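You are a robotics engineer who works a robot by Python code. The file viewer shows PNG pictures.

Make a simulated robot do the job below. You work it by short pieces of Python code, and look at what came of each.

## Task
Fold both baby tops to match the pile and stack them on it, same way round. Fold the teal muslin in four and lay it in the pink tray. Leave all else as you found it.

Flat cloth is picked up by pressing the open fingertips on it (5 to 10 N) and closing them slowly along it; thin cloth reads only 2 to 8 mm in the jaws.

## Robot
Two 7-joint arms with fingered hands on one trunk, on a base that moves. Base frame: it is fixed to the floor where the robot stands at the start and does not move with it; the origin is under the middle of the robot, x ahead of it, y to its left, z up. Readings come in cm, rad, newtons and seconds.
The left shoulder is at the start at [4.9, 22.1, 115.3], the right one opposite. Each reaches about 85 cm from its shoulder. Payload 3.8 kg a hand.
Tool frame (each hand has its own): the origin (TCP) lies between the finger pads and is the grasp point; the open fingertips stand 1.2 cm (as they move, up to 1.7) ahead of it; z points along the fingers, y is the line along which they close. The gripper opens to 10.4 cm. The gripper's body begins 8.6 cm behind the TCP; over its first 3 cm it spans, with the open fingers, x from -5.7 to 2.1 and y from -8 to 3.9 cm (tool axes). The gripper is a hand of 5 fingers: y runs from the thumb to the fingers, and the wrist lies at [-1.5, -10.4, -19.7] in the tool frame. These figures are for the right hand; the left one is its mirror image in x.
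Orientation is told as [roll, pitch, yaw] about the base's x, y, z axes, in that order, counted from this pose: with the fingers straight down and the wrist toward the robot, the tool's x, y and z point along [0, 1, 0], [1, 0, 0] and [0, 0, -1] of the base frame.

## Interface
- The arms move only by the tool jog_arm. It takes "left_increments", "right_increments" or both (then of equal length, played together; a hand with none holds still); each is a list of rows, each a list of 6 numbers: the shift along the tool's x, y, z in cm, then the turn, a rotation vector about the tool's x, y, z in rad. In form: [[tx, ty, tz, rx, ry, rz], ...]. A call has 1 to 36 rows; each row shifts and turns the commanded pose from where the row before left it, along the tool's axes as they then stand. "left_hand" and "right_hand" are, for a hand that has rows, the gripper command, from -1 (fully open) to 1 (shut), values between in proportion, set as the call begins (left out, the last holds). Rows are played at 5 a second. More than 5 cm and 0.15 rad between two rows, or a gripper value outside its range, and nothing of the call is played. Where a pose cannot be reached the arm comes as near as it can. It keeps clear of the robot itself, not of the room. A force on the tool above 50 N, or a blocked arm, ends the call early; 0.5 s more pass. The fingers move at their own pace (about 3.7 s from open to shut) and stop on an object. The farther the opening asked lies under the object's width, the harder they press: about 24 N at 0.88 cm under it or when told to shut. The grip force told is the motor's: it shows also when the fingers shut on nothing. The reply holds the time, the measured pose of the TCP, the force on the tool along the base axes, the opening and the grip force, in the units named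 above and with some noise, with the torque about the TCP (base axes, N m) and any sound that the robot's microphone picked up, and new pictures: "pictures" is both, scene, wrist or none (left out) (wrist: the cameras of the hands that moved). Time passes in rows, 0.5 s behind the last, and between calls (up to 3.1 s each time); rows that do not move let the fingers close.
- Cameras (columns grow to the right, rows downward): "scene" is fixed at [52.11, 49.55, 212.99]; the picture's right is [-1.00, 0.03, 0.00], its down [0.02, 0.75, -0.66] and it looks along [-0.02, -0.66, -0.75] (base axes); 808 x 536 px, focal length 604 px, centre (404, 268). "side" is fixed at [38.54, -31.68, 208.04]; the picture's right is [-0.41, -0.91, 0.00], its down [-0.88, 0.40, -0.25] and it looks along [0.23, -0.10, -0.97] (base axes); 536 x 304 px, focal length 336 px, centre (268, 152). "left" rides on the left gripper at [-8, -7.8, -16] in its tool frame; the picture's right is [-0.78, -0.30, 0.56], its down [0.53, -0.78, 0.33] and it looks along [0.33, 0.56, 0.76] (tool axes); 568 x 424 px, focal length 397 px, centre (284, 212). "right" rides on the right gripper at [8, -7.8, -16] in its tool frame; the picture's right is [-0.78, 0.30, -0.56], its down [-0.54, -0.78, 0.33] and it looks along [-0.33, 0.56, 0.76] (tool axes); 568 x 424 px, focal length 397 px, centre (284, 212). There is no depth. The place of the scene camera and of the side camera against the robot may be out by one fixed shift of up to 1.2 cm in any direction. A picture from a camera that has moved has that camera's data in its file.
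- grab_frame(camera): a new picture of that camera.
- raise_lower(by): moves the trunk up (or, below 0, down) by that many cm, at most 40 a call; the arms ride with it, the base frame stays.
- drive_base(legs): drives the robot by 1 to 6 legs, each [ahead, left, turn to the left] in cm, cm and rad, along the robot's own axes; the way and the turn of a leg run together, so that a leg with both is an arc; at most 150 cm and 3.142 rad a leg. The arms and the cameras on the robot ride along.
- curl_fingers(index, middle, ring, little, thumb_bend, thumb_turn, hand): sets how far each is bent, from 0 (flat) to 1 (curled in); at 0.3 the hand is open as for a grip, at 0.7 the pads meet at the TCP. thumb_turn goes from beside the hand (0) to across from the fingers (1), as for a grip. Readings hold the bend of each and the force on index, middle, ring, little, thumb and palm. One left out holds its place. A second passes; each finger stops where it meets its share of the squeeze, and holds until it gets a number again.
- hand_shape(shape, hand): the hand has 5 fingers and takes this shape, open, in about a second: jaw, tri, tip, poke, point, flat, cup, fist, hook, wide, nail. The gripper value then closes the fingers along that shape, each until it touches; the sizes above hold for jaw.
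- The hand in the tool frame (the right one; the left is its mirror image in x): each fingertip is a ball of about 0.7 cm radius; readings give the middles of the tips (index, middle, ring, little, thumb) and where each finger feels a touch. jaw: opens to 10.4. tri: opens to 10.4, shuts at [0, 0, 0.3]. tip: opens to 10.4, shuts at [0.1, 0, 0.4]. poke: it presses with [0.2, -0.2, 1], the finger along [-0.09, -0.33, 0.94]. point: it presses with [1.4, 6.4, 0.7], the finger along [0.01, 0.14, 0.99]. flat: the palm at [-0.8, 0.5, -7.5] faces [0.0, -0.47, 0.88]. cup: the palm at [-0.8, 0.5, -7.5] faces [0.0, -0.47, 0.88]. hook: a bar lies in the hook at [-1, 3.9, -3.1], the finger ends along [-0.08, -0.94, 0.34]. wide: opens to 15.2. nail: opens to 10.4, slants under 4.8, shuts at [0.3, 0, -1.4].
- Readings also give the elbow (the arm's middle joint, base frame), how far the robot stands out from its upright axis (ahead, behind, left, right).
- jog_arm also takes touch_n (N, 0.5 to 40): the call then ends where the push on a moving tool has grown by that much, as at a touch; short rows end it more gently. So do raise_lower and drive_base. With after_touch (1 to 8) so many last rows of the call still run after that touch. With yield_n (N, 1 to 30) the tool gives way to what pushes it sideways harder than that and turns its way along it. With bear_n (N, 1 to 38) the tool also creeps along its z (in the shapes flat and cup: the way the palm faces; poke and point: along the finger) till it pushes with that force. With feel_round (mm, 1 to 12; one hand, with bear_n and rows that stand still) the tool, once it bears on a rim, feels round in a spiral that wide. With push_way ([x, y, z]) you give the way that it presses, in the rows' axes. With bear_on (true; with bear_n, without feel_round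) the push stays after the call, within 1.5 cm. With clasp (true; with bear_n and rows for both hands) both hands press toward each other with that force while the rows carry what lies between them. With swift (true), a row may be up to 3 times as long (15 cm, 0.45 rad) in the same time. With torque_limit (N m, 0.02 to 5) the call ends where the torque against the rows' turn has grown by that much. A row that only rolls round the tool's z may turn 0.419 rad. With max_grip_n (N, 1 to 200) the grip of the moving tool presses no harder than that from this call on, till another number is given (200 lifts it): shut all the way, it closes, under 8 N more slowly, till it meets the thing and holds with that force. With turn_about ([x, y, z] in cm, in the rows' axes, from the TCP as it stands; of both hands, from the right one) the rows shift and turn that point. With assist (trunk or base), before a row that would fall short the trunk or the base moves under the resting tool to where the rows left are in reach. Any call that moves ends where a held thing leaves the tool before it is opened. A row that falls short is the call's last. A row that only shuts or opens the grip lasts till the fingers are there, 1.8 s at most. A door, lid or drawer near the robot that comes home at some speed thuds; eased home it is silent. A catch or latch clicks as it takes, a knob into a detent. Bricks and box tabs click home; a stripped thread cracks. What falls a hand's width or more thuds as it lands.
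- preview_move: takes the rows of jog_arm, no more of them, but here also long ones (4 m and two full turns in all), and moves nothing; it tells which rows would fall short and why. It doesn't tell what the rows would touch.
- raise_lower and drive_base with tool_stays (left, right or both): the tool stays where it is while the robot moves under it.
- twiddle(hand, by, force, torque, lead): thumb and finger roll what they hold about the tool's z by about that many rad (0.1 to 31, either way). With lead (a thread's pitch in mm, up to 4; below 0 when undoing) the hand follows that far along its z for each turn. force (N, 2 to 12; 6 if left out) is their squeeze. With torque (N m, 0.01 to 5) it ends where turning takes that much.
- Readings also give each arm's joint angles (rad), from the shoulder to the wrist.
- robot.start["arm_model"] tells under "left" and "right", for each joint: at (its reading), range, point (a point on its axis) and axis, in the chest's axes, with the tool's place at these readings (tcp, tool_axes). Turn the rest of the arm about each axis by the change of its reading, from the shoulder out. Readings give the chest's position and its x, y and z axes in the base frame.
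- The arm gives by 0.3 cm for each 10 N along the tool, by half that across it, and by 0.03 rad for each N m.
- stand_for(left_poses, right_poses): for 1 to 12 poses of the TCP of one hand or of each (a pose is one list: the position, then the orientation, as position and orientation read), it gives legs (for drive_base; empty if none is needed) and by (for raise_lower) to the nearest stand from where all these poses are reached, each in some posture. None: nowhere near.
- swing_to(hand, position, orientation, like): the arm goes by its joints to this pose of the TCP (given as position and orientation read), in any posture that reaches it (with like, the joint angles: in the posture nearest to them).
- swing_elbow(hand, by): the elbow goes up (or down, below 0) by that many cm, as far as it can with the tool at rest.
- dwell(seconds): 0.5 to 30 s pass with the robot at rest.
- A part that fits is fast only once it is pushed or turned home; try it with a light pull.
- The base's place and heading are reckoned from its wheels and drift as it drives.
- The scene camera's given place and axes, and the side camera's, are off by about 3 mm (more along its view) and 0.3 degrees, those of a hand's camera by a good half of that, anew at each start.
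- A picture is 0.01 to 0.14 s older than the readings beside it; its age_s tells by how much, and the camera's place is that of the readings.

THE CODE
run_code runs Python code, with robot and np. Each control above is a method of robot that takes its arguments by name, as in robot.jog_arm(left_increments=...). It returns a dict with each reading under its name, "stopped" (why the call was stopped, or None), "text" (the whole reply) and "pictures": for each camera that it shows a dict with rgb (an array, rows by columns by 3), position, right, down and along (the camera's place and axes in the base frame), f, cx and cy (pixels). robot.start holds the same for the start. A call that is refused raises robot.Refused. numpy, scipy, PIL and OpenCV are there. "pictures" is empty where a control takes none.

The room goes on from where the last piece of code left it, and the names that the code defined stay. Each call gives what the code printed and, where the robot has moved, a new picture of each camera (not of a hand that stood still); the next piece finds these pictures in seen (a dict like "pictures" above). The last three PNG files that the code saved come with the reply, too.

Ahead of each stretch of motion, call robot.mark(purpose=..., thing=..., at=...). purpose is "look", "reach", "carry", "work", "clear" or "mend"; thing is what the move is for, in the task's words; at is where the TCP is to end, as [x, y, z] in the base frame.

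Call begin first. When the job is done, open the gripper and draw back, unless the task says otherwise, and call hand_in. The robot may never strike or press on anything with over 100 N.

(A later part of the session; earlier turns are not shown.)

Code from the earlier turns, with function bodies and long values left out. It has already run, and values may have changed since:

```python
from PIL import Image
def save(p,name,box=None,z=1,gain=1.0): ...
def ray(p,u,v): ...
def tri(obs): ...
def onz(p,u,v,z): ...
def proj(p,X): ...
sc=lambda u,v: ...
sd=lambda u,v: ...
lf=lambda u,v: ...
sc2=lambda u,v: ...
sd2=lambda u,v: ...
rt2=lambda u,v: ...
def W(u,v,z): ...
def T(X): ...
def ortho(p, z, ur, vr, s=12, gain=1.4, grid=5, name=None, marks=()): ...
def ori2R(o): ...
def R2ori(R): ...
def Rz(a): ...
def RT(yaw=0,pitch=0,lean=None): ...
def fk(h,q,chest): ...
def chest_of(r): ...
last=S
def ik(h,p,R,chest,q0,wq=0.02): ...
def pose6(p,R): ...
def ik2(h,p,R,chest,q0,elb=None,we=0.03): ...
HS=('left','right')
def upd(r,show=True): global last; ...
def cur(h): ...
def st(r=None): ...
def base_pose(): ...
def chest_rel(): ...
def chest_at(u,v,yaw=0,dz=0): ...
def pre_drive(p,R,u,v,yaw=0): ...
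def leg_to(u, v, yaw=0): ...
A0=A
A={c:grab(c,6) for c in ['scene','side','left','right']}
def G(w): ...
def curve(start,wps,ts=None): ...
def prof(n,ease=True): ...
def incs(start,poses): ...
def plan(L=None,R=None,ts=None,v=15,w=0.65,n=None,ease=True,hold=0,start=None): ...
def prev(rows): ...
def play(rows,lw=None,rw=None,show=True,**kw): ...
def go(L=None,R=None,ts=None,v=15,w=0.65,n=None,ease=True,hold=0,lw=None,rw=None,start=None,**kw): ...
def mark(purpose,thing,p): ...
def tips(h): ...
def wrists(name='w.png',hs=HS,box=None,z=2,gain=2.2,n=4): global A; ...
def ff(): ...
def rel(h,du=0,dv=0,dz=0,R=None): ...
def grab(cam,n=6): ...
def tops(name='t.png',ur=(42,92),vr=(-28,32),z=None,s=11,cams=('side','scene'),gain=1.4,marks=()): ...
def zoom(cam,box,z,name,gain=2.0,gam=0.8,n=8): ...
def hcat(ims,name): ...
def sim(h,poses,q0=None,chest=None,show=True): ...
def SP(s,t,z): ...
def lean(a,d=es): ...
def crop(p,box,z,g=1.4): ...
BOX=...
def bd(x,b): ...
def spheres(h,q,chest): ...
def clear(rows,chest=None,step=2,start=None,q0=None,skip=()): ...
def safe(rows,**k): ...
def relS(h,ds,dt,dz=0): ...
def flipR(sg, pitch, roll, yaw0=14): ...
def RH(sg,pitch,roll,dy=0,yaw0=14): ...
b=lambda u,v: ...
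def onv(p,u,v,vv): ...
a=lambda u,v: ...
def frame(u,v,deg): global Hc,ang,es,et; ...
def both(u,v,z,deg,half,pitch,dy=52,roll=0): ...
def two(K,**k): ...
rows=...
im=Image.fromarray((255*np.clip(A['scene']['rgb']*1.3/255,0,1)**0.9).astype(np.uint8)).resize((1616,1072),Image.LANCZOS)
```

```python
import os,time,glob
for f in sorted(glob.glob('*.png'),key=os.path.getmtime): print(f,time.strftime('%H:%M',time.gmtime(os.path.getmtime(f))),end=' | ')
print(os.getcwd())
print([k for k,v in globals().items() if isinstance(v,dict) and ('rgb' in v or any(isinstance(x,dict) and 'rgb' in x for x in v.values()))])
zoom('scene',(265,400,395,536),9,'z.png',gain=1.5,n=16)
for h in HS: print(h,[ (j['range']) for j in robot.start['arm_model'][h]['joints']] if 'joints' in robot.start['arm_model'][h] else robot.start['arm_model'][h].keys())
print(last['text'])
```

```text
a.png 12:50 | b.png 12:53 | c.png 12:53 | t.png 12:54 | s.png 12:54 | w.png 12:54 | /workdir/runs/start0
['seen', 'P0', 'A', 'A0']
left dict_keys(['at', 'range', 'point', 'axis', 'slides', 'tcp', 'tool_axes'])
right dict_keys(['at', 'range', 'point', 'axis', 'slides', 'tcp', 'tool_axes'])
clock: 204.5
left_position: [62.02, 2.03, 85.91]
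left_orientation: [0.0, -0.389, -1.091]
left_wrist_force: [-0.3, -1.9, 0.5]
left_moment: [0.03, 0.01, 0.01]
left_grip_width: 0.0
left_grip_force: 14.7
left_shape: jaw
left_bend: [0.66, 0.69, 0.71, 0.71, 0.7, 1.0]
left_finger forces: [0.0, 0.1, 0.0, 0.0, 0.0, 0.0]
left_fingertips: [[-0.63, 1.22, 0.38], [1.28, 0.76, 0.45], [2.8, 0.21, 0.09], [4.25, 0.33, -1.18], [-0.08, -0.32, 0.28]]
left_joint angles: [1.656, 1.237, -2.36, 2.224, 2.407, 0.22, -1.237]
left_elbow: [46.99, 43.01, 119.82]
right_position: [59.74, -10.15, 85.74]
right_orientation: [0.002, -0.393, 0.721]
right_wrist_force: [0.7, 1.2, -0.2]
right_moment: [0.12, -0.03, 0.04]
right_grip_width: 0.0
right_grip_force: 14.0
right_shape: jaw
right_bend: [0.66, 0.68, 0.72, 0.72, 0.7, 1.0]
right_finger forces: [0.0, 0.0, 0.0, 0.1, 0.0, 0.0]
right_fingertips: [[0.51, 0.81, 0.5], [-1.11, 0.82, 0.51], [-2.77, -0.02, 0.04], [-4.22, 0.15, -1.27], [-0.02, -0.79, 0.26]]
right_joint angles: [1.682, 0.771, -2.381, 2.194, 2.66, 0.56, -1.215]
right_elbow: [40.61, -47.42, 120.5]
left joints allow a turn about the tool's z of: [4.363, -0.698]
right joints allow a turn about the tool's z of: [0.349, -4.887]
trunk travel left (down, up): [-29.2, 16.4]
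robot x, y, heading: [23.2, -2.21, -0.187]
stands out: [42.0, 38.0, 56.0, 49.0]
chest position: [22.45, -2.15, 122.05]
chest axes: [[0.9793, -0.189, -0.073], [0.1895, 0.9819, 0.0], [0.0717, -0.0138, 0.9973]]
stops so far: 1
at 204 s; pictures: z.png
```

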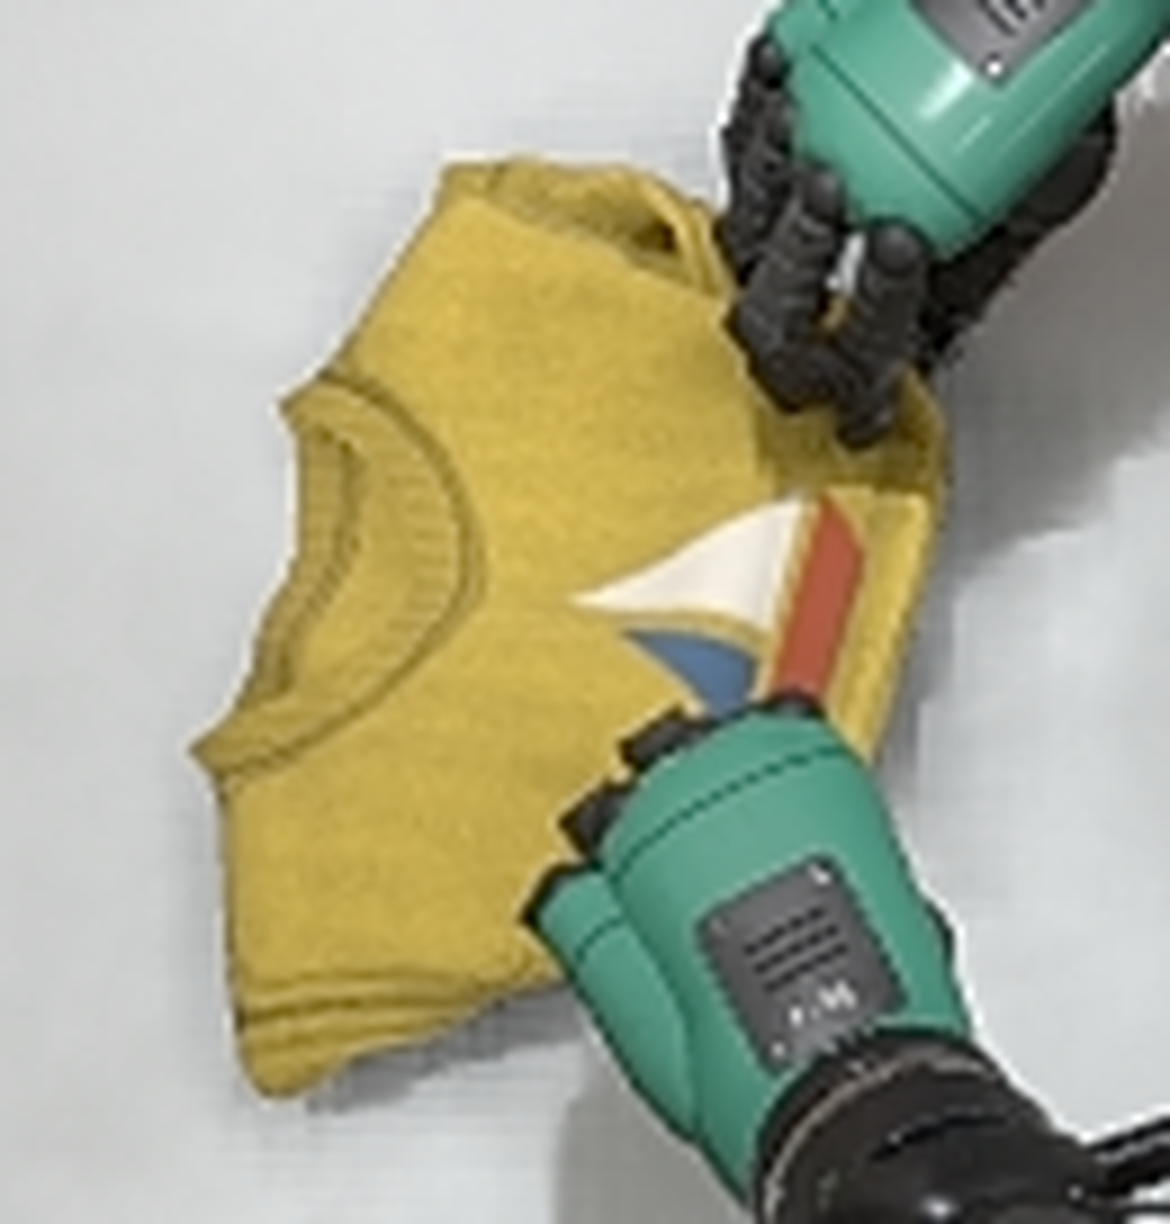

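```python
a=ortho(A0['scene'],83.2,(44,94),(-30,32),14,1.5);b=ortho(A0['side'],83.2,(44,94),(-30,32),14,1.5)
hcat([a,b],'t.png')
A['side']=grab('side',16)
ims=[ortho(A['side'],84.3,(56,78),(-8,22),30,1.5),ortho(A['scene'],84.3,(56,78),(-8,22),30,1.5)]
hcat(ims,'z.png')
```

```text
at 204 s; pictures: t.png, z.png
```

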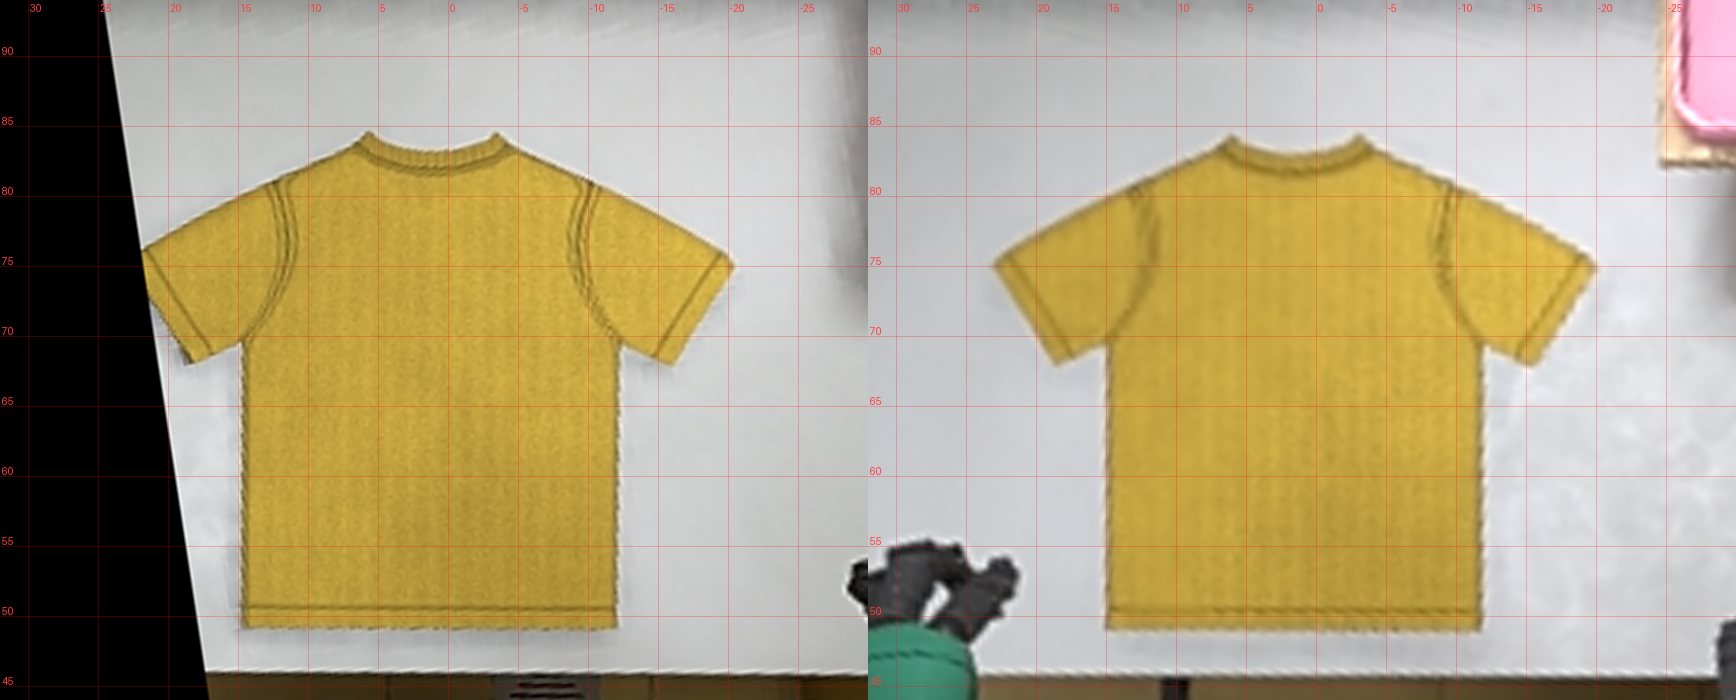

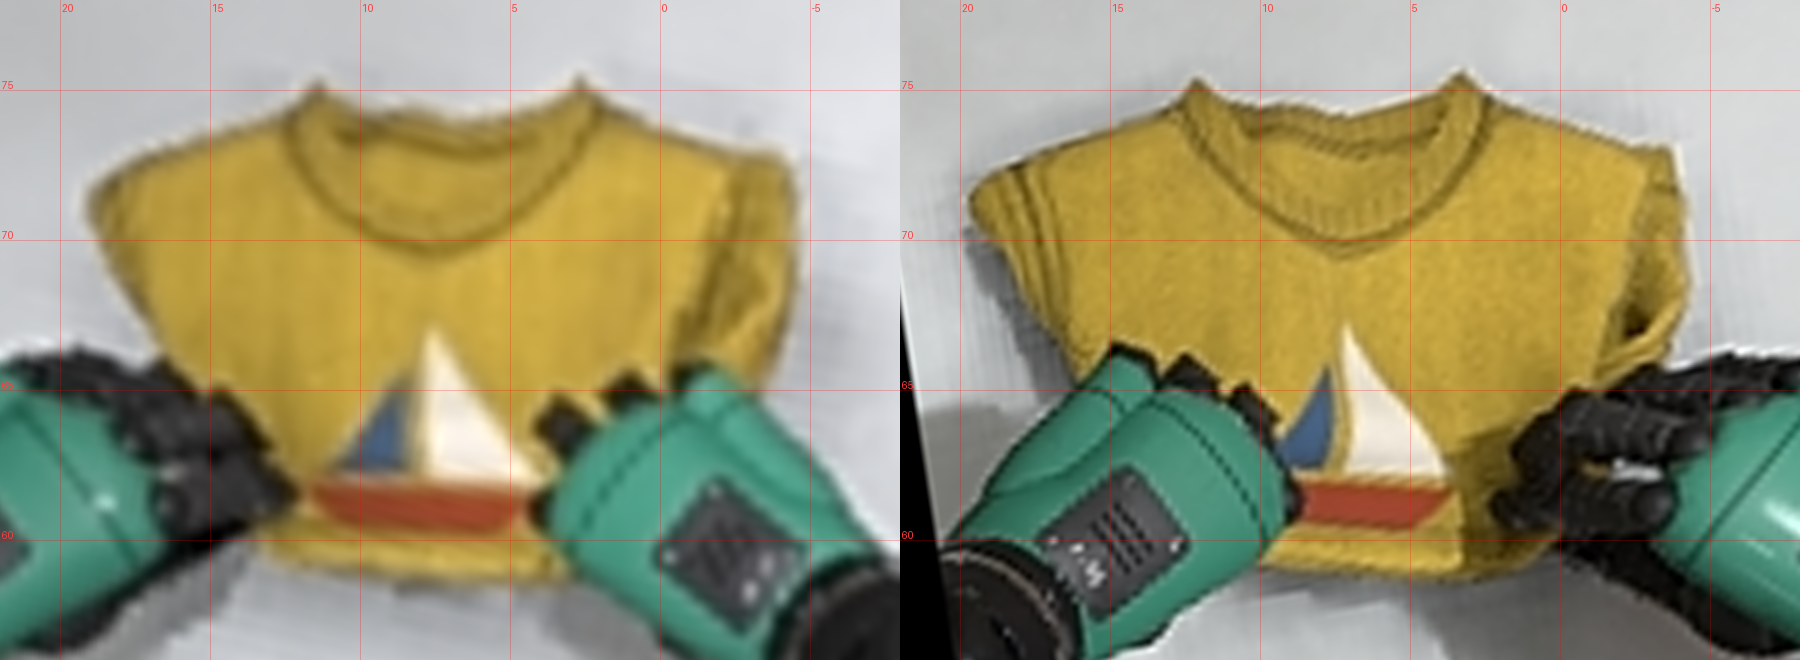

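View /workdir/runs/start0/a.png

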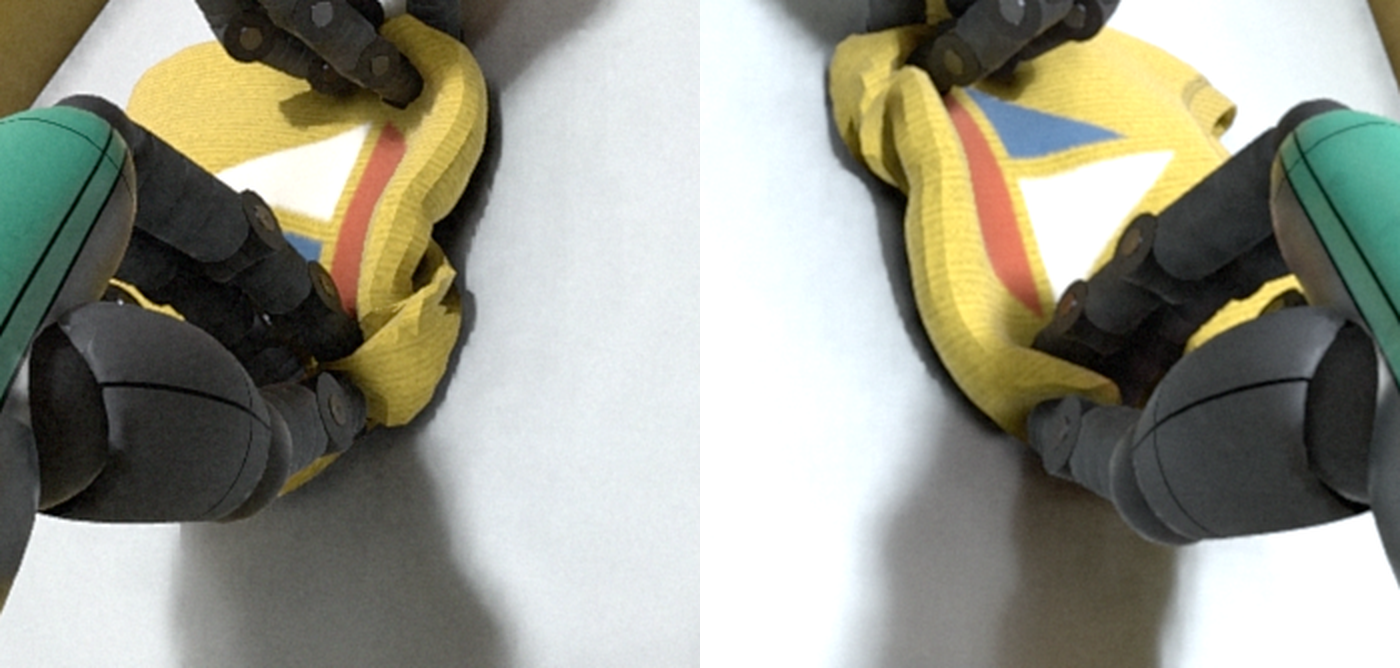

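View /workdir/runs/start0/b.png

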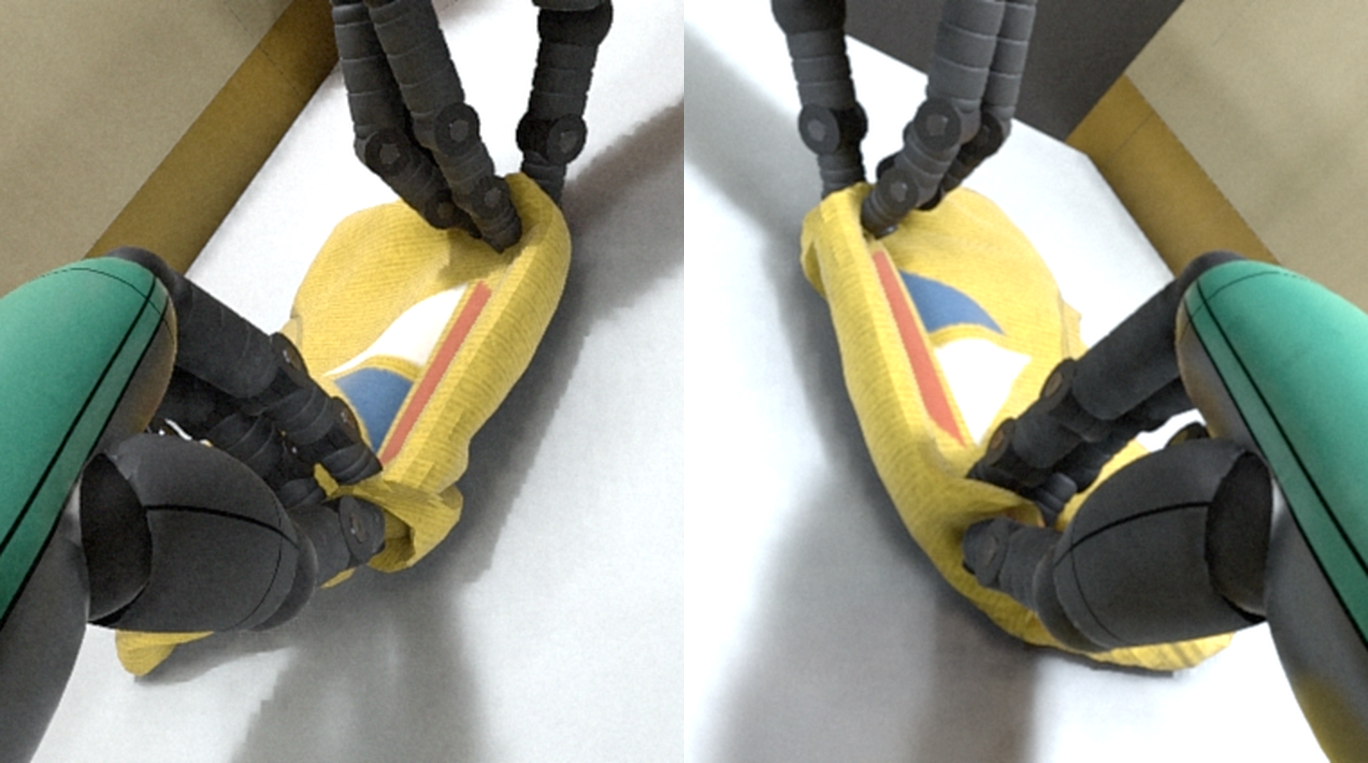

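View /workdir/runs/start0/c.png

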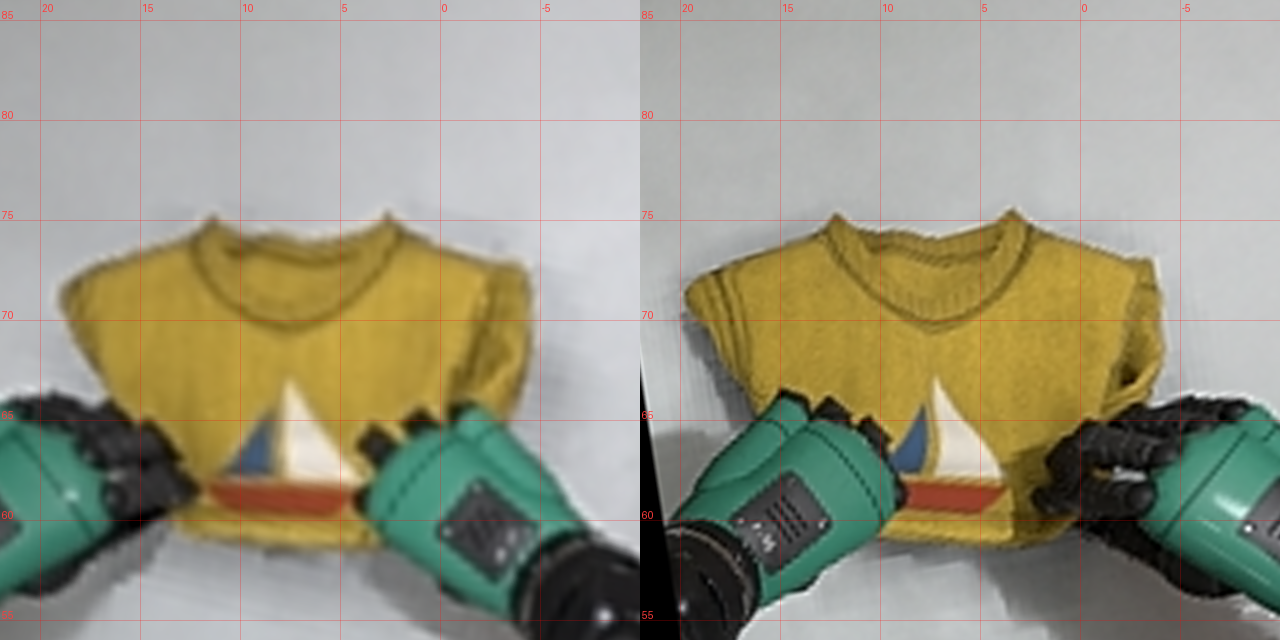

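```python
for h in HS:
    m=robot.start['arm_model'][h];print(h,np.round(m['range'],2).tolist());print(np.round(m['axis'],2).tolist())
print(BOX)
for dy in (110,125):
    P=[both(60.6,7,88,0,7,15,52),both(66,7.3,92,0,7,10,80),both(73.7,7.3,87,0,5.3,8,dy),both(73.7,7.3,84.2,0,5.3,8,dy),both(82,3,86,0,5.3,8,dy),both(74,3,97,0,5.3,8,dy,15),both(62,3,99,0,5.3,8,dy,35),both(52,3,87,0,5.3,8,dy,50)]
    for i,h in enumerate(HS):
        print(h,dy);sim(h,[p[i] for p in P])
```

```text
left [[-1.15, 2.97], [-0.4, 2.57], [-2.57, 2.57], [0.03, 2.51], [-2.86, 2.86], [-2.01, 2.01], [-3.0, 3.0]]
[[0.0, -1.0, 0.0], [-0.89, 0.0, 0.46], [-0.45, -0.11, -0.88], [0.89, -0.02, -0.46], [-0.23, 0.84, -0.48], [-0.61, -0.51, -0.61], [-0.7, -0.0, 0.71]]
right [[-1.15, 2.97], [-0.4, 2.57], [-2.57, 2.57], [0.03, 2.51], [-2.86, 2.86], [-2.01, 2.01], [-3.0, 3.0]]
[[0.0, -1.0, 0.0], [-0.95, 0.0, -0.33], [-0.22, -0.75, 0.63], [-0.75, 0.54, 0.38], [0.57, 0.23, 0.79], [-0.17, 0.97, -0.16], [0.71, 0.0, -0.71]]
{'shelf': ([71.6, -80, 115.2], [98, -23.7, 117.6]), 'tray': ([72.2, -47, 117.4], [94.5, -24.6, 121.6]), 'wall': ([95.3, -100, 0], [120, 36, 250]), 'rwall': ([-50, -100, 0], [120, -77.5, 250]), 'table': ([46, -31.8, 79], [96, 34, 82.9]), 'stable': ([58.6, -77, 79], [96, -31.8, 82.9]), 'strutL0': ([91, -29.3, 107.2], [96, -26.900000000000002, 115.5]), 'strutL1': ([86, -29.3, 109.4], [91, -26.900000000000002, 115.5]), 'strutL2': ([81, -29.3, 111.8], [86, -26.900000000000002, 115.5]), 'strutL3': ([76, -29.3, 114], [81, -26.900000000000002, 115.5]), 'strutR0': ([91, -74.2, 107.2], [96, -71.8, 115.5]), 'strutR1': ([86, -74.2, 109.4], [91, -71.8, 115.5]), 'strutR2': ([81, -74.2, 111.8], [86, -71.8, 115.5]), 'strutR3': ([76, -74.2, 114], [81, -71.8, 115.5])}
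left 110
[61. 14. 88.] q [ 1.93  1.19 -2.56  2.27  2.85  0.21 -1.56] err 1.02 elb [ 39.  50. 123.] wr [ 52.  27. 103.]
[66. 14. 92.] q [ 0.72  1.03 -0.84  1.92  1.71 -1.   -0.83] err 0.0 elb [ 39.  48. 109.] wr [ 65.  28. 110.]
[74. 13. 87.] q [ 1.07  0.56 -1.09  1.13  1.87 -1.43 -1.53] err 0.0 elb [ 49.  37. 109.] wr [ 80.  24. 105.]
[74. 13. 84.] q [ 1.03  0.53 -1.08  1.07  1.84 -1.41 -1.58] err 0.0 elb [ 49.  36. 108.] wr [ 80.  24. 102.]
[82.  8. 86.] q [ 1.3   0.03 -0.87  0.19  1.6  -1.52 -1.88] err 1.06 elb [ 55.  22. 114.] wr [ 86.  20. 105.]
[74.  8. 97.] q [ 1.17  0.68 -1.08  1.53  1.78 -1.28 -1.32] err 0.0 elb [ 49.  40. 112.] wr [ 75.  20. 116.]
[62.  8. 99.] q [ 0.97  1.08 -1.02  2.32  1.41 -0.96 -1.04] err 0.0 elb [ 40.  48. 113.] wr [ 56.  20. 117.]
[52.  8. 87.] q [ 0.73  1.24 -1.54  2.5   0.23 -0.53 -0.58] err 0.79 elb [ 34.  51. 112.] wr [ 43.  20. 102.]
right 110
[61. -0. 88.] q [ 1.98  0.62 -2.56  2.24  2.85  0.53 -1.11] err 0.2 elb [ 50. -36. 128.] wr [ 52. -13. 104.]
[66.  0. 92.] q [ 0.94  0.77 -1.1   1.89  1.49 -0.93 -0.55] err 0.0 elb [ 44. -39. 108.] wr [ 65. -13. 110.]
[74.  2. 87.] q [ 1.11  0.31 -1.13  1.03  1.78 -1.35 -1.41] err 0.0 elb [ 51. -27. 108.] wr [ 80. -10. 105.]
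[74.  2. 84.] q [ 1.07  0.27 -1.12  0.96  1.75 -1.33 -1.48] err 0.0 elb [ 51. -26. 107.] wr [ 80. -10. 102.]
[82. -2. 86.] q [ 1.3  -0.02 -0.94  0.19  1.65 -1.48 -1.86] err 1.43 elb [ 54. -17. 114.] wr [ 86. -14. 105.]
[74. -2. 97.] q [ 1.19  0.6  -1.1   1.5   1.75 -1.26 -1.3 ] err 0.0 elb [ 50. -35. 112.] wr [ 75. -14. 116.]
[62. -2. 99.] q [ 1.03  0.98 -1.09  2.29  1.35 -0.98 -0.98] err 0.0 elb [ 42. -43. 112.] wr [ 56. -14. 117.]
[52. -2. 87.] q [ 0.11  1.03 -0.92  2.5   0.41 -0.73 -0.99] err 0.15 elb [ 28. -44. 105.] wr [ 42. -14. 103.]
left 125
[61. 14. 88.] q [ 1.93  1.19 -2.56  2.27  2.85  0.21 -1.56] err 1.02 elb [ 39.  50. 123.] wr [ 52.  27. 103.]
[66. 14. 92.] q [ 0.72  1.03 -0.84  1.92  1.71 -1.   -0.83] err 0.0 elb [ 39.  48. 109.] wr [ 65.  28. 110.]
[74. 13. 87.] q [ 1.2   0.44 -1.24  0.92  1.95 -1.59 -1.79] err 0.0 elb [ 52.  34. 111.] wr [ 82.  22. 105.]
[74. 13. 84.] q [ 1.16  0.4  -1.22  0.83  1.91 -1.58 -1.85] err 0.0 elb [ 52.  33. 110.] wr [ 82.  22. 102.]
[82.  8. 86.] q [ 1.32  0.01 -1.    0.19  1.65 -1.61 -2.06] err 2.98 elb [ 55.  21. 114.] wr [ 86.  19. 105.]
[74.  8. 97.] q [ 1.31  0.59 -1.22  1.38  1.89 -1.42 -1.56] err 0.0 elb [ 51.  38. 114.] wr [ 78.  18. 117.]
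[62.  8. 99.] q [ 1.18  1.   -1.18  2.23  1.55 -1.11 -1.24] err 0.0 elb [ 43.  47. 115.] wr [ 59.  18. 119.]
[52.  8. 87.] q [ 0.84  1.16 -1.52  2.5   0.59 -0.76 -0.96] err 0.76 elb [ 37.  50. 111.] wr [ 45.  18. 105.]
right 125
[61. -0. 88.] q [ 1.98  0.62 -2.56  2.24  2.85  0.53 -1.11] err 0.2 elb [ 50. -36. 128.] wr [ 52. -13. 104.]
[66.  0. 92.] q [ 0.94  0.77 -1.1   1.89  1.49 -0.93 -0.55] err 0.0 elb [ 44. -39. 108.] wr [ 65. -13. 110.]
[74.  2. 87.] q [ 1.22  0.15 -1.22  0.75  1.87 -1.53 -1.71] err 0.0 elb [ 53. -22. 111.] wr [ 82.  -8. 105.]
[74.  2. 84.] q [ 1.19  0.1  -1.2   0.64  1.83 -1.52 -1.79] err 0.0 elb [ 53. -21. 110.] wr [ 82.  -8. 102.]
[82. -2. 86.] q [ 1.33 -0.04 -1.11  0.19  1.75 -1.57 -2.04] err 3.39 elb [ 54. -17. 114.] wr [ 86. -13. 106.]
[74. -2. 97.] q [ 1.32  0.51 -1.23  1.34  1.87 -1.41 -1.54] err 0.0 elb [ 52. -32. 114.] wr [ 78. -12. 117.]
[62. -2. 99.] q [ 1.22  0.91 -1.23  2.2   1.51 -1.11 -1.18] err 0.0 elb [ 45. -42. 114.] wr [ 59. -12. 119.]
[52. -2. 87.] q [ 0.43  1.   -1.13  2.5   0.56 -0.95 -1.11] err 0.0 elb [ 33. -43. 105.] wr [ 44. -12. 105.]
at 204 s; pictures: none, as the robot has not moved
```

```python
rows=plan([rel('left',3.5,-2,-0.4),rel('left',7,-4,-0.9)],[rel('right',3.5,-2,-0.3),rel('right',7,-4,-0.8)],v=9)
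if safe(rows):
    mark('mend','yellow baby top',W(67.6,9.2,85))
    play(rows)
    tops('t.png',ur=(55,92),vr=(-15,22),s=18,z=84)
```

```text
clearance left {} ikerr 0.0
 clearance right {'table': (np.float64(3.9), 'thumb', 6)} ikerr 0.0
preview 7 rows: every row is in reach
left fingertips at the last pose, as now bent (base frame): [[68.1, -4.5, 85.1], [69.5, -3.3, 84.8], [70.7, -2.0, 84.9], [71.9, -1.1, 86.2], [68.0, -3.0, 84.6]]
right fingertips at the last pose, as now bent (base frame): [[66.2, -14.3, 84.9], [67.3, -15.6, 84.9], [67.7, -17.5, 85.0], [68.4, -18.7, 86.2], [65.5, -15.9, 84.4]]
t 206.4 stopped None
  L uvz [67.5   9.22 84.99] rpy [  0. -22. -52.] F [-0.8 -1.6  1. ] w 0.0 g 14.2 elb [ 45.  47. 119.] q [ 1.61  0.96 -2.25  2.    2.47  0.23 -1.12]
  R uvz [67.57 -3.18 85.02] rpy [  0. -22.  52.] F [0.3 1.9 1. ] w 0.0 g 14.0 elb [ 47. -41. 120.] q [ 1.64  0.85 -2.28  1.98  2.52  0.29 -1.1 ]
  TEXT: ["left joints allow a turn about the tool's z of: [3.491, -0.524]", "right joints allow a turn about the tool's z of: [0.524, -3.491]", 'stops so far: 1']
at 206 s; pictures: scene, right, left, side, t.png
```

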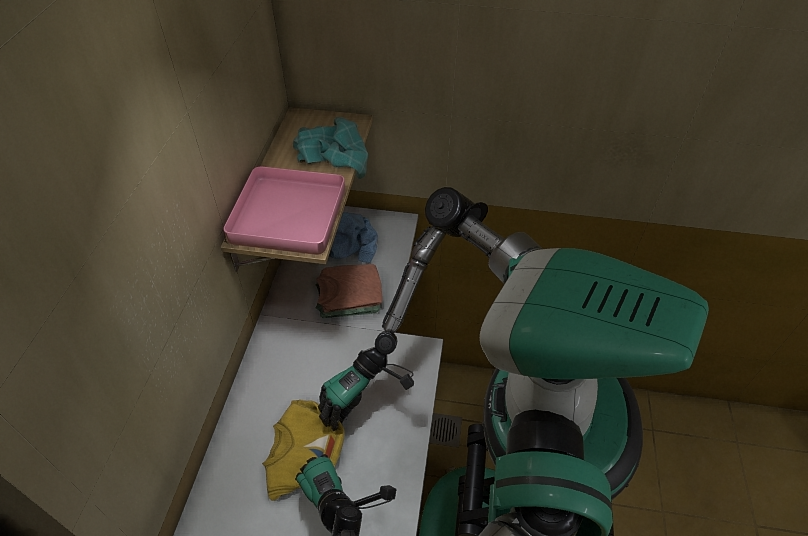

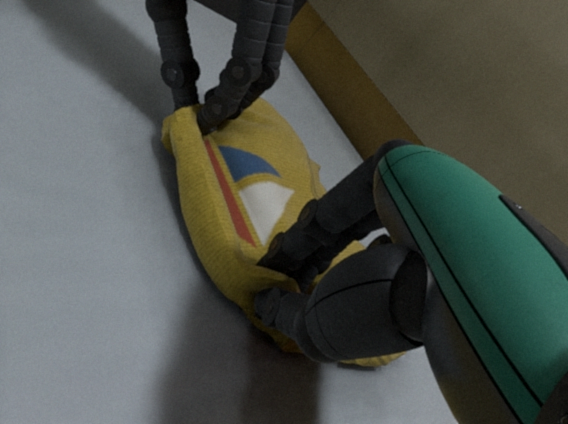

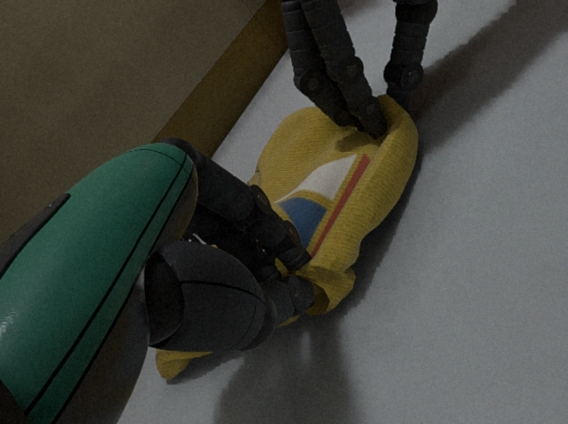

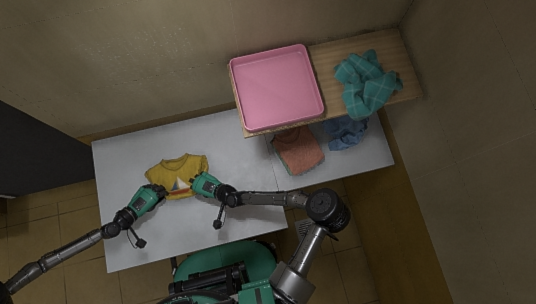

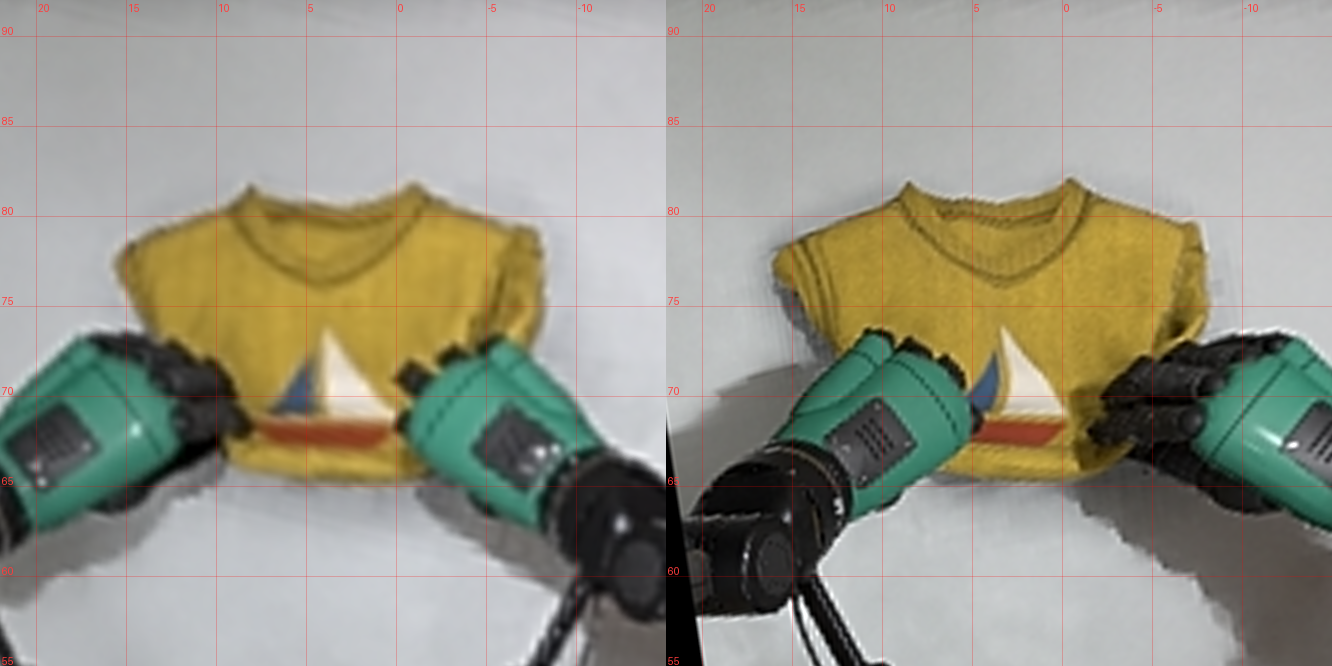

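```python
r1=two([(67.5,3.0,85.3,0,6.4,22,52),(67.3,3.1,89.5,0,7.2,20,54)],n=8)
s={h:x for h,x in zip(HS,both(67.3,3.1,89.5,0,7.2,20,54))}
rows=plan([rel('left',0,0,0.2),rel('left',-0.2,0.8,4),both(73,3.6,91,0,6.5,12,68)[0],both(79.5,3.8,87.8,0,5.4,5,80)[0]],
          [rel('right',0,0,0.2),rel('right',-0.2,-0.8,4),both(73,3.6,91,0,6.5,12,68)[1],both(79.5,3.8,87.8,0,5.4,5,80)[1]],ts=[1.2,2,3,4.2],n=18)
if safe(rows):
    mark('mend','yellow baby top',W(79.5,9.2,87.8))
    play(rows,lw=2.8,rw=2.8)
    tops('t.png',ur=(55,92),vr=(-15,22),s=18,z=84)
    wrists('w.png',box=(0,0,568,424),z=1.5)
```

```text
clearance left {} ikerr 0.0
 clearance right {'shelf': (np.float64(1.3), 'fore', 14), 'tray': (np.float64(3.3), 'fore', 14)} ikerr 0.0
preview 18 rows: every row is in reach
left fingertips at the last pose, as now bent (base frame): [[79.3, -6.5, 87.5], [81.1, -6.1, 87.3], [82.7, -5.5, 87.7], [84.2, -5.6, 89.0], [79.9, -5.0, 87.4]]
right fingertips at the last pose, as now bent (base frame): [[77.6, -15.0, 87.4], [79.2, -15.6, 87.4], [80.5, -16.9, 87.8], [81.9, -17.3, 89.1], [77.7, -16.7, 87.5]]
t 211.2 stopped None
  L uvz [79.53  9.22 87.71] rpy [ -0.  -5. -80.] F [ 0.  -0.1  0.3] w 2.98 g 0.0 elb [ 53.  37. 119.] q [ 1.56  0.57 -1.92  1.2   2.4  -0.74 -1.21]
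  R uvz [79.5  -1.56 87.83] rpy [-0. -5. 80.] F [ 0.1 -0.3 -0.2] w 2.98 g 0.0 elb [ 53. -31. 119.] q [ 1.58  0.45 -1.95  1.16  2.4  -0.72 -1.16]
  TEXT: ["left joints allow a turn about the tool's z of: [0.698, -0.524]", "right joints allow a turn about the tool's z of: [0.524, -0.698]", 'stops so far: 1']
at 211 s; pictures: scene, right, left, side, t.png, w.png
```

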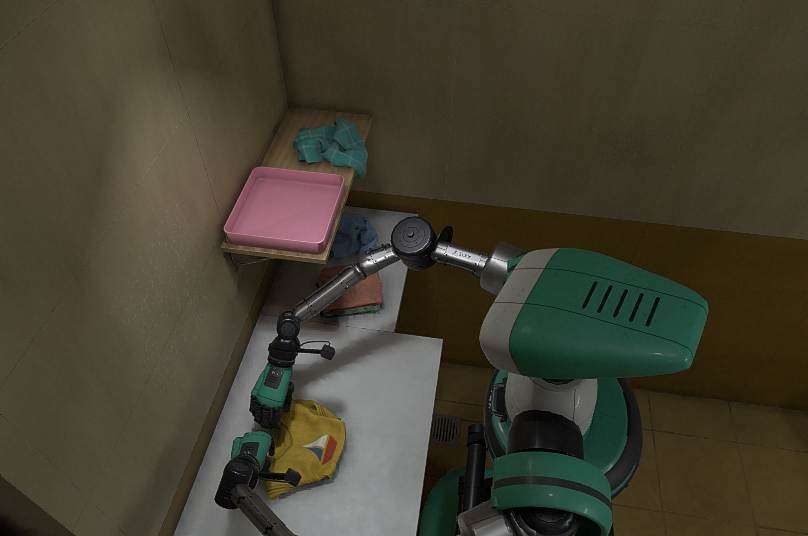

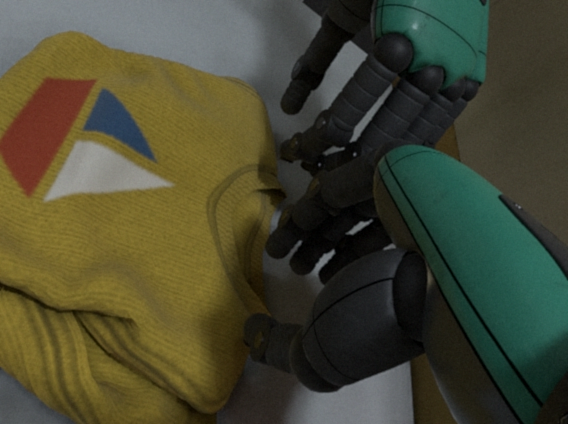

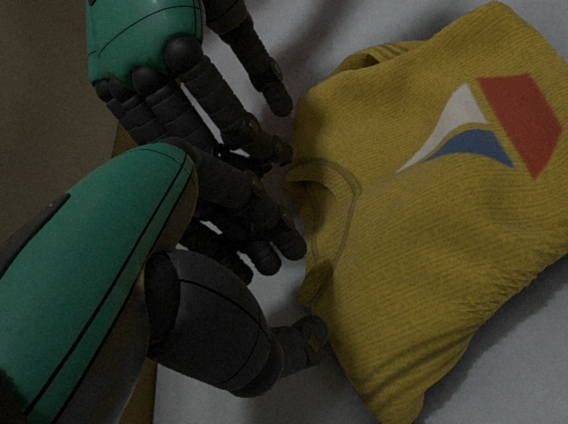

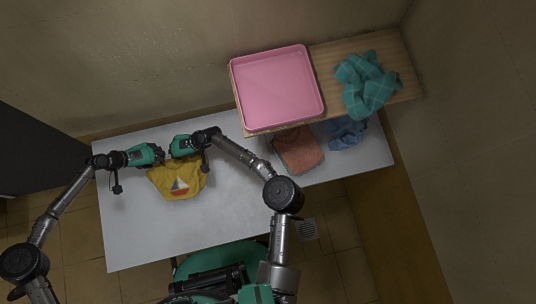

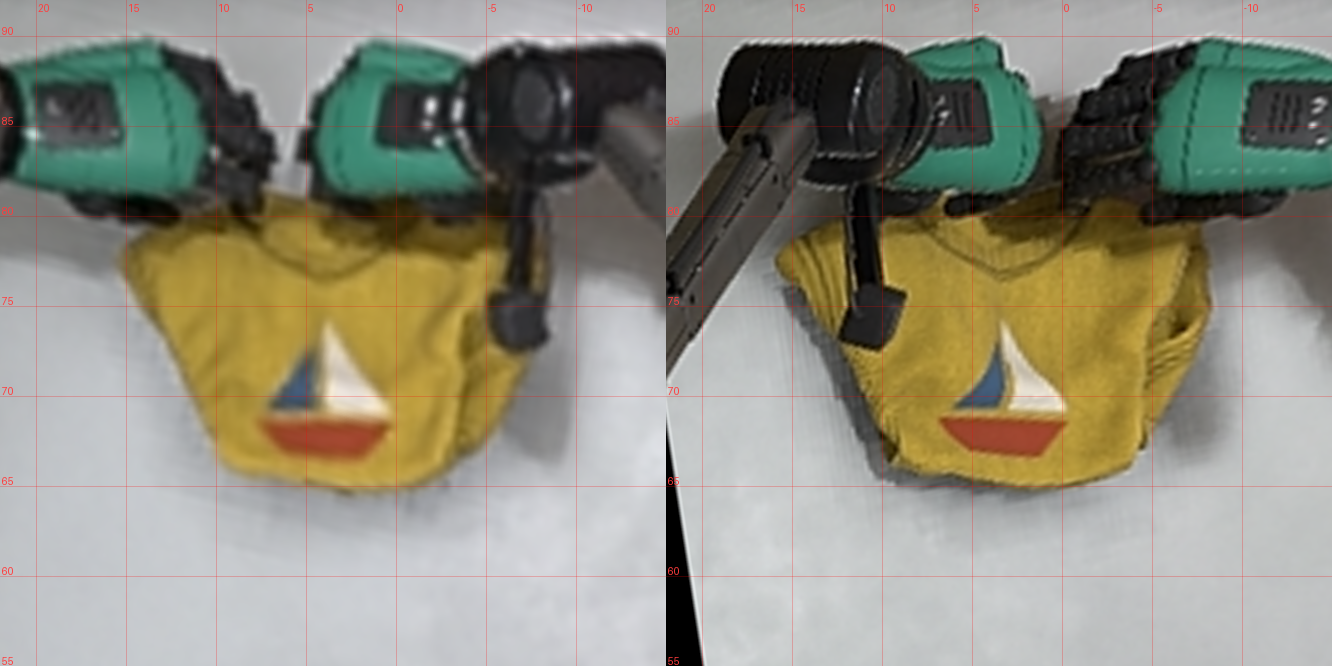

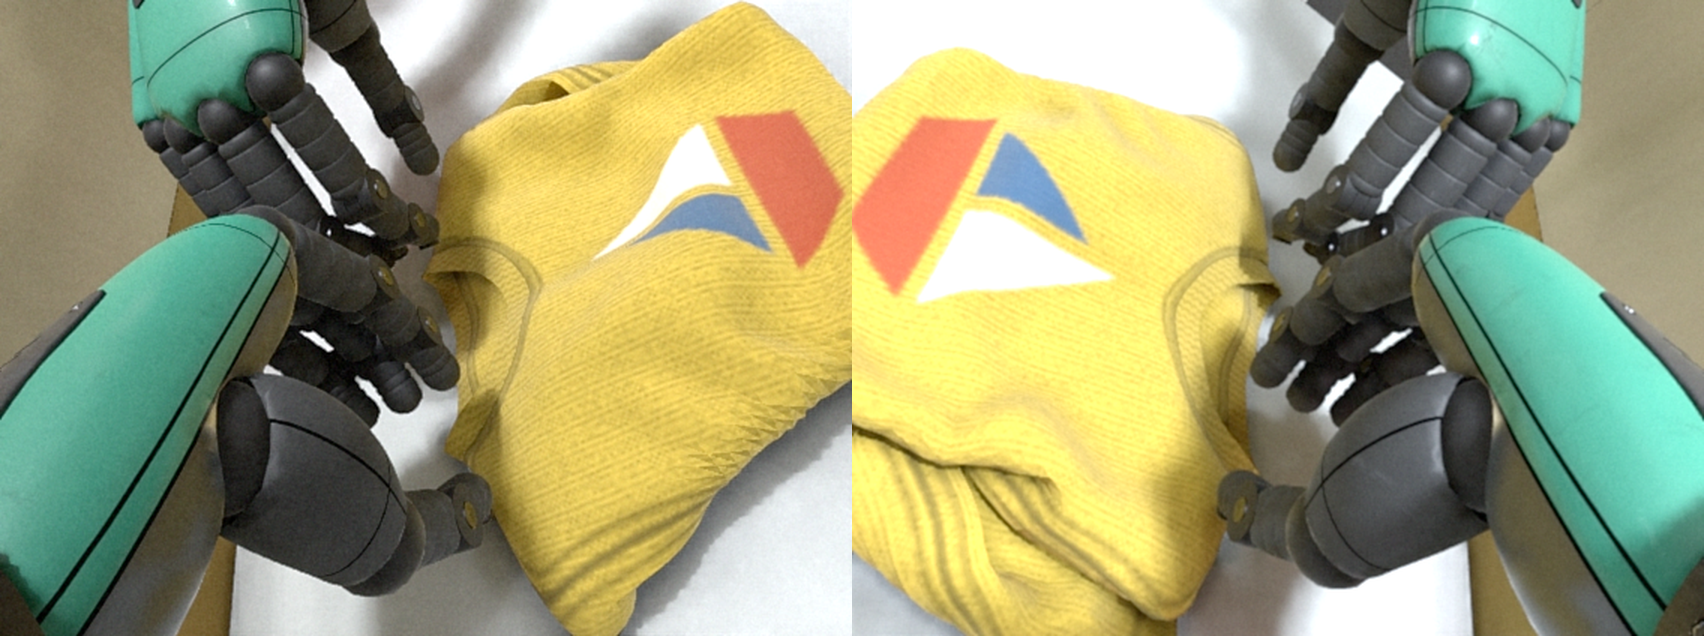

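```python
def tipsT(h,r=None):
    r=r or last;p,R=cur(h);return [T(p+R@np.array(t)) for t in r[h+'_fingertips']]
def wortho(name,ur,vr,z,s=30,hs=HS,gain=2.2,extra=(),fresh=True):
    ims=[]
    for h in hs:
        if fresh: A[h]=grab(h,4)
        ims.append(ortho(A[h],z,ur,vr,s,gain,grid=2 if s>=24 else 5,marks=[t[:2] for k in hs for t in tipsT(k)]+list(extra)))
    hcat(ims,name)
for h in HS: print(h,np.round(tipsT(h),1).tolist())
wortho('w.png',(68,88),(-10,18),83.9)
```

```text
left [[79.4, 6.9, 87.5], [81.0, 7.3, 87.5], [82.6, 7.6, 87.9], [84.1, 7.7, 89.2], [79.1, 11.4, 87.2]]
right [[79.2, 0.7, 87.6], [80.9, 0.4, 87.6], [82.7, 0.1, 88.0], [84.1, -0.1, 89.1], [79.1, -3.8, 87.3]]
at 211 s; pictures: w.png
```

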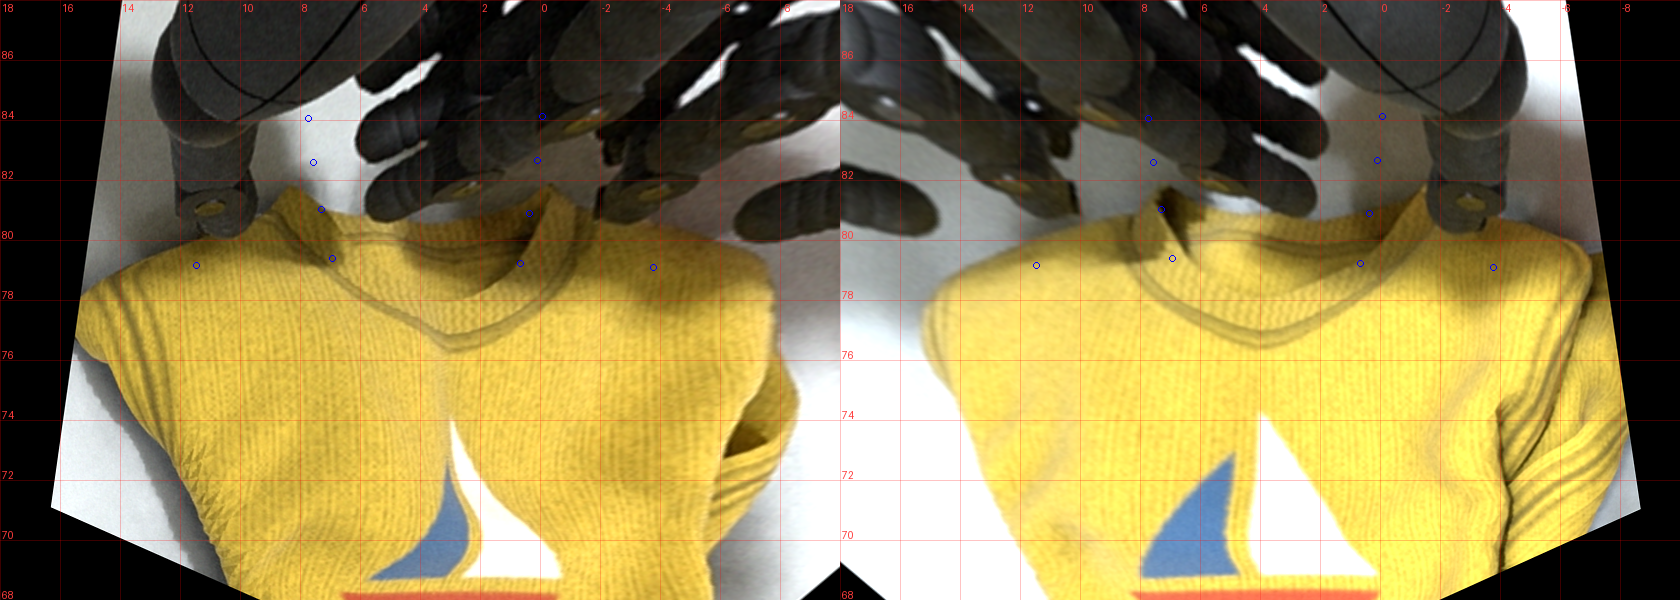

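```python
mark('mend','yellow baby top',W(79.9,9.0,84.1))
r=go([(W(79.9,9.1,84.9),RT(-80,4))],[(W(80.2,-1.5,84.9),RT(80,4))],n=5,hold=4,lw=2.6,rw=2.6,bear_n=6)
rows={h:[[0,0,0,0,0,0]]*7 for h in HS}
r=play(rows,lw=0,rw=0,bear_n=6,max_grip_n=12)
wrists('w.png',box=(0,0,568,424),z=1.5)
print(G(0))
```

```text
t 213.5 stopped None
  L uvz [79.91  8.97 83.76] rpy [  0.  -4. -80.] F [-0.4  0.9  4.8] w 2.85 g 0.0 elb [ 53.  35. 116.] q [ 1.47  0.5  -1.89  1.07  2.38 -0.76 -1.26]
  R uvz [80.18 -1.42 84.09] rpy [-0. -4. 80.] F [-0.9 -0.8  6. ] w 2.79 g 0.1 elb [ 54. -29. 116.] q [ 1.48  0.38 -1.91  1.02  2.38 -0.73 -1.21]
  TEXT: ["left joints allow a turn about the tool's z of: [0.524, -0.524]", "right joints allow a turn about the tool's z of: [0.524, -0.524]", 'stops so far: 1']
t 217.0 stopped None
  L uvz [79.93  8.88 83.72] rpy [ -0.  -4. -80.] F [ 0.  -0.6  5.8] w 0.0 g 11.1 elb [ 53.  35. 116.] q [ 1.46  0.5  -1.89  1.07  2.38 -0.76 -1.27]
  R uvz [80.21 -1.36 84.  ] rpy [-0. -4. 80.] F [-0.3  0.3  5.5] w 0.0 g 11.8 elb [ 54. -29. 116.] q [ 1.47  0.38 -1.9   1.02  2.38 -0.73 -1.22]
  TEXT: ["left joints allow a turn about the tool's z of: [0.524, -0.524]", "right joints allow a turn about the tool's z of: [0.524, -0.524]", 'stops so far: 1']
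1.0
at 217 s; pictures: scene, right, left, side, w.png
```

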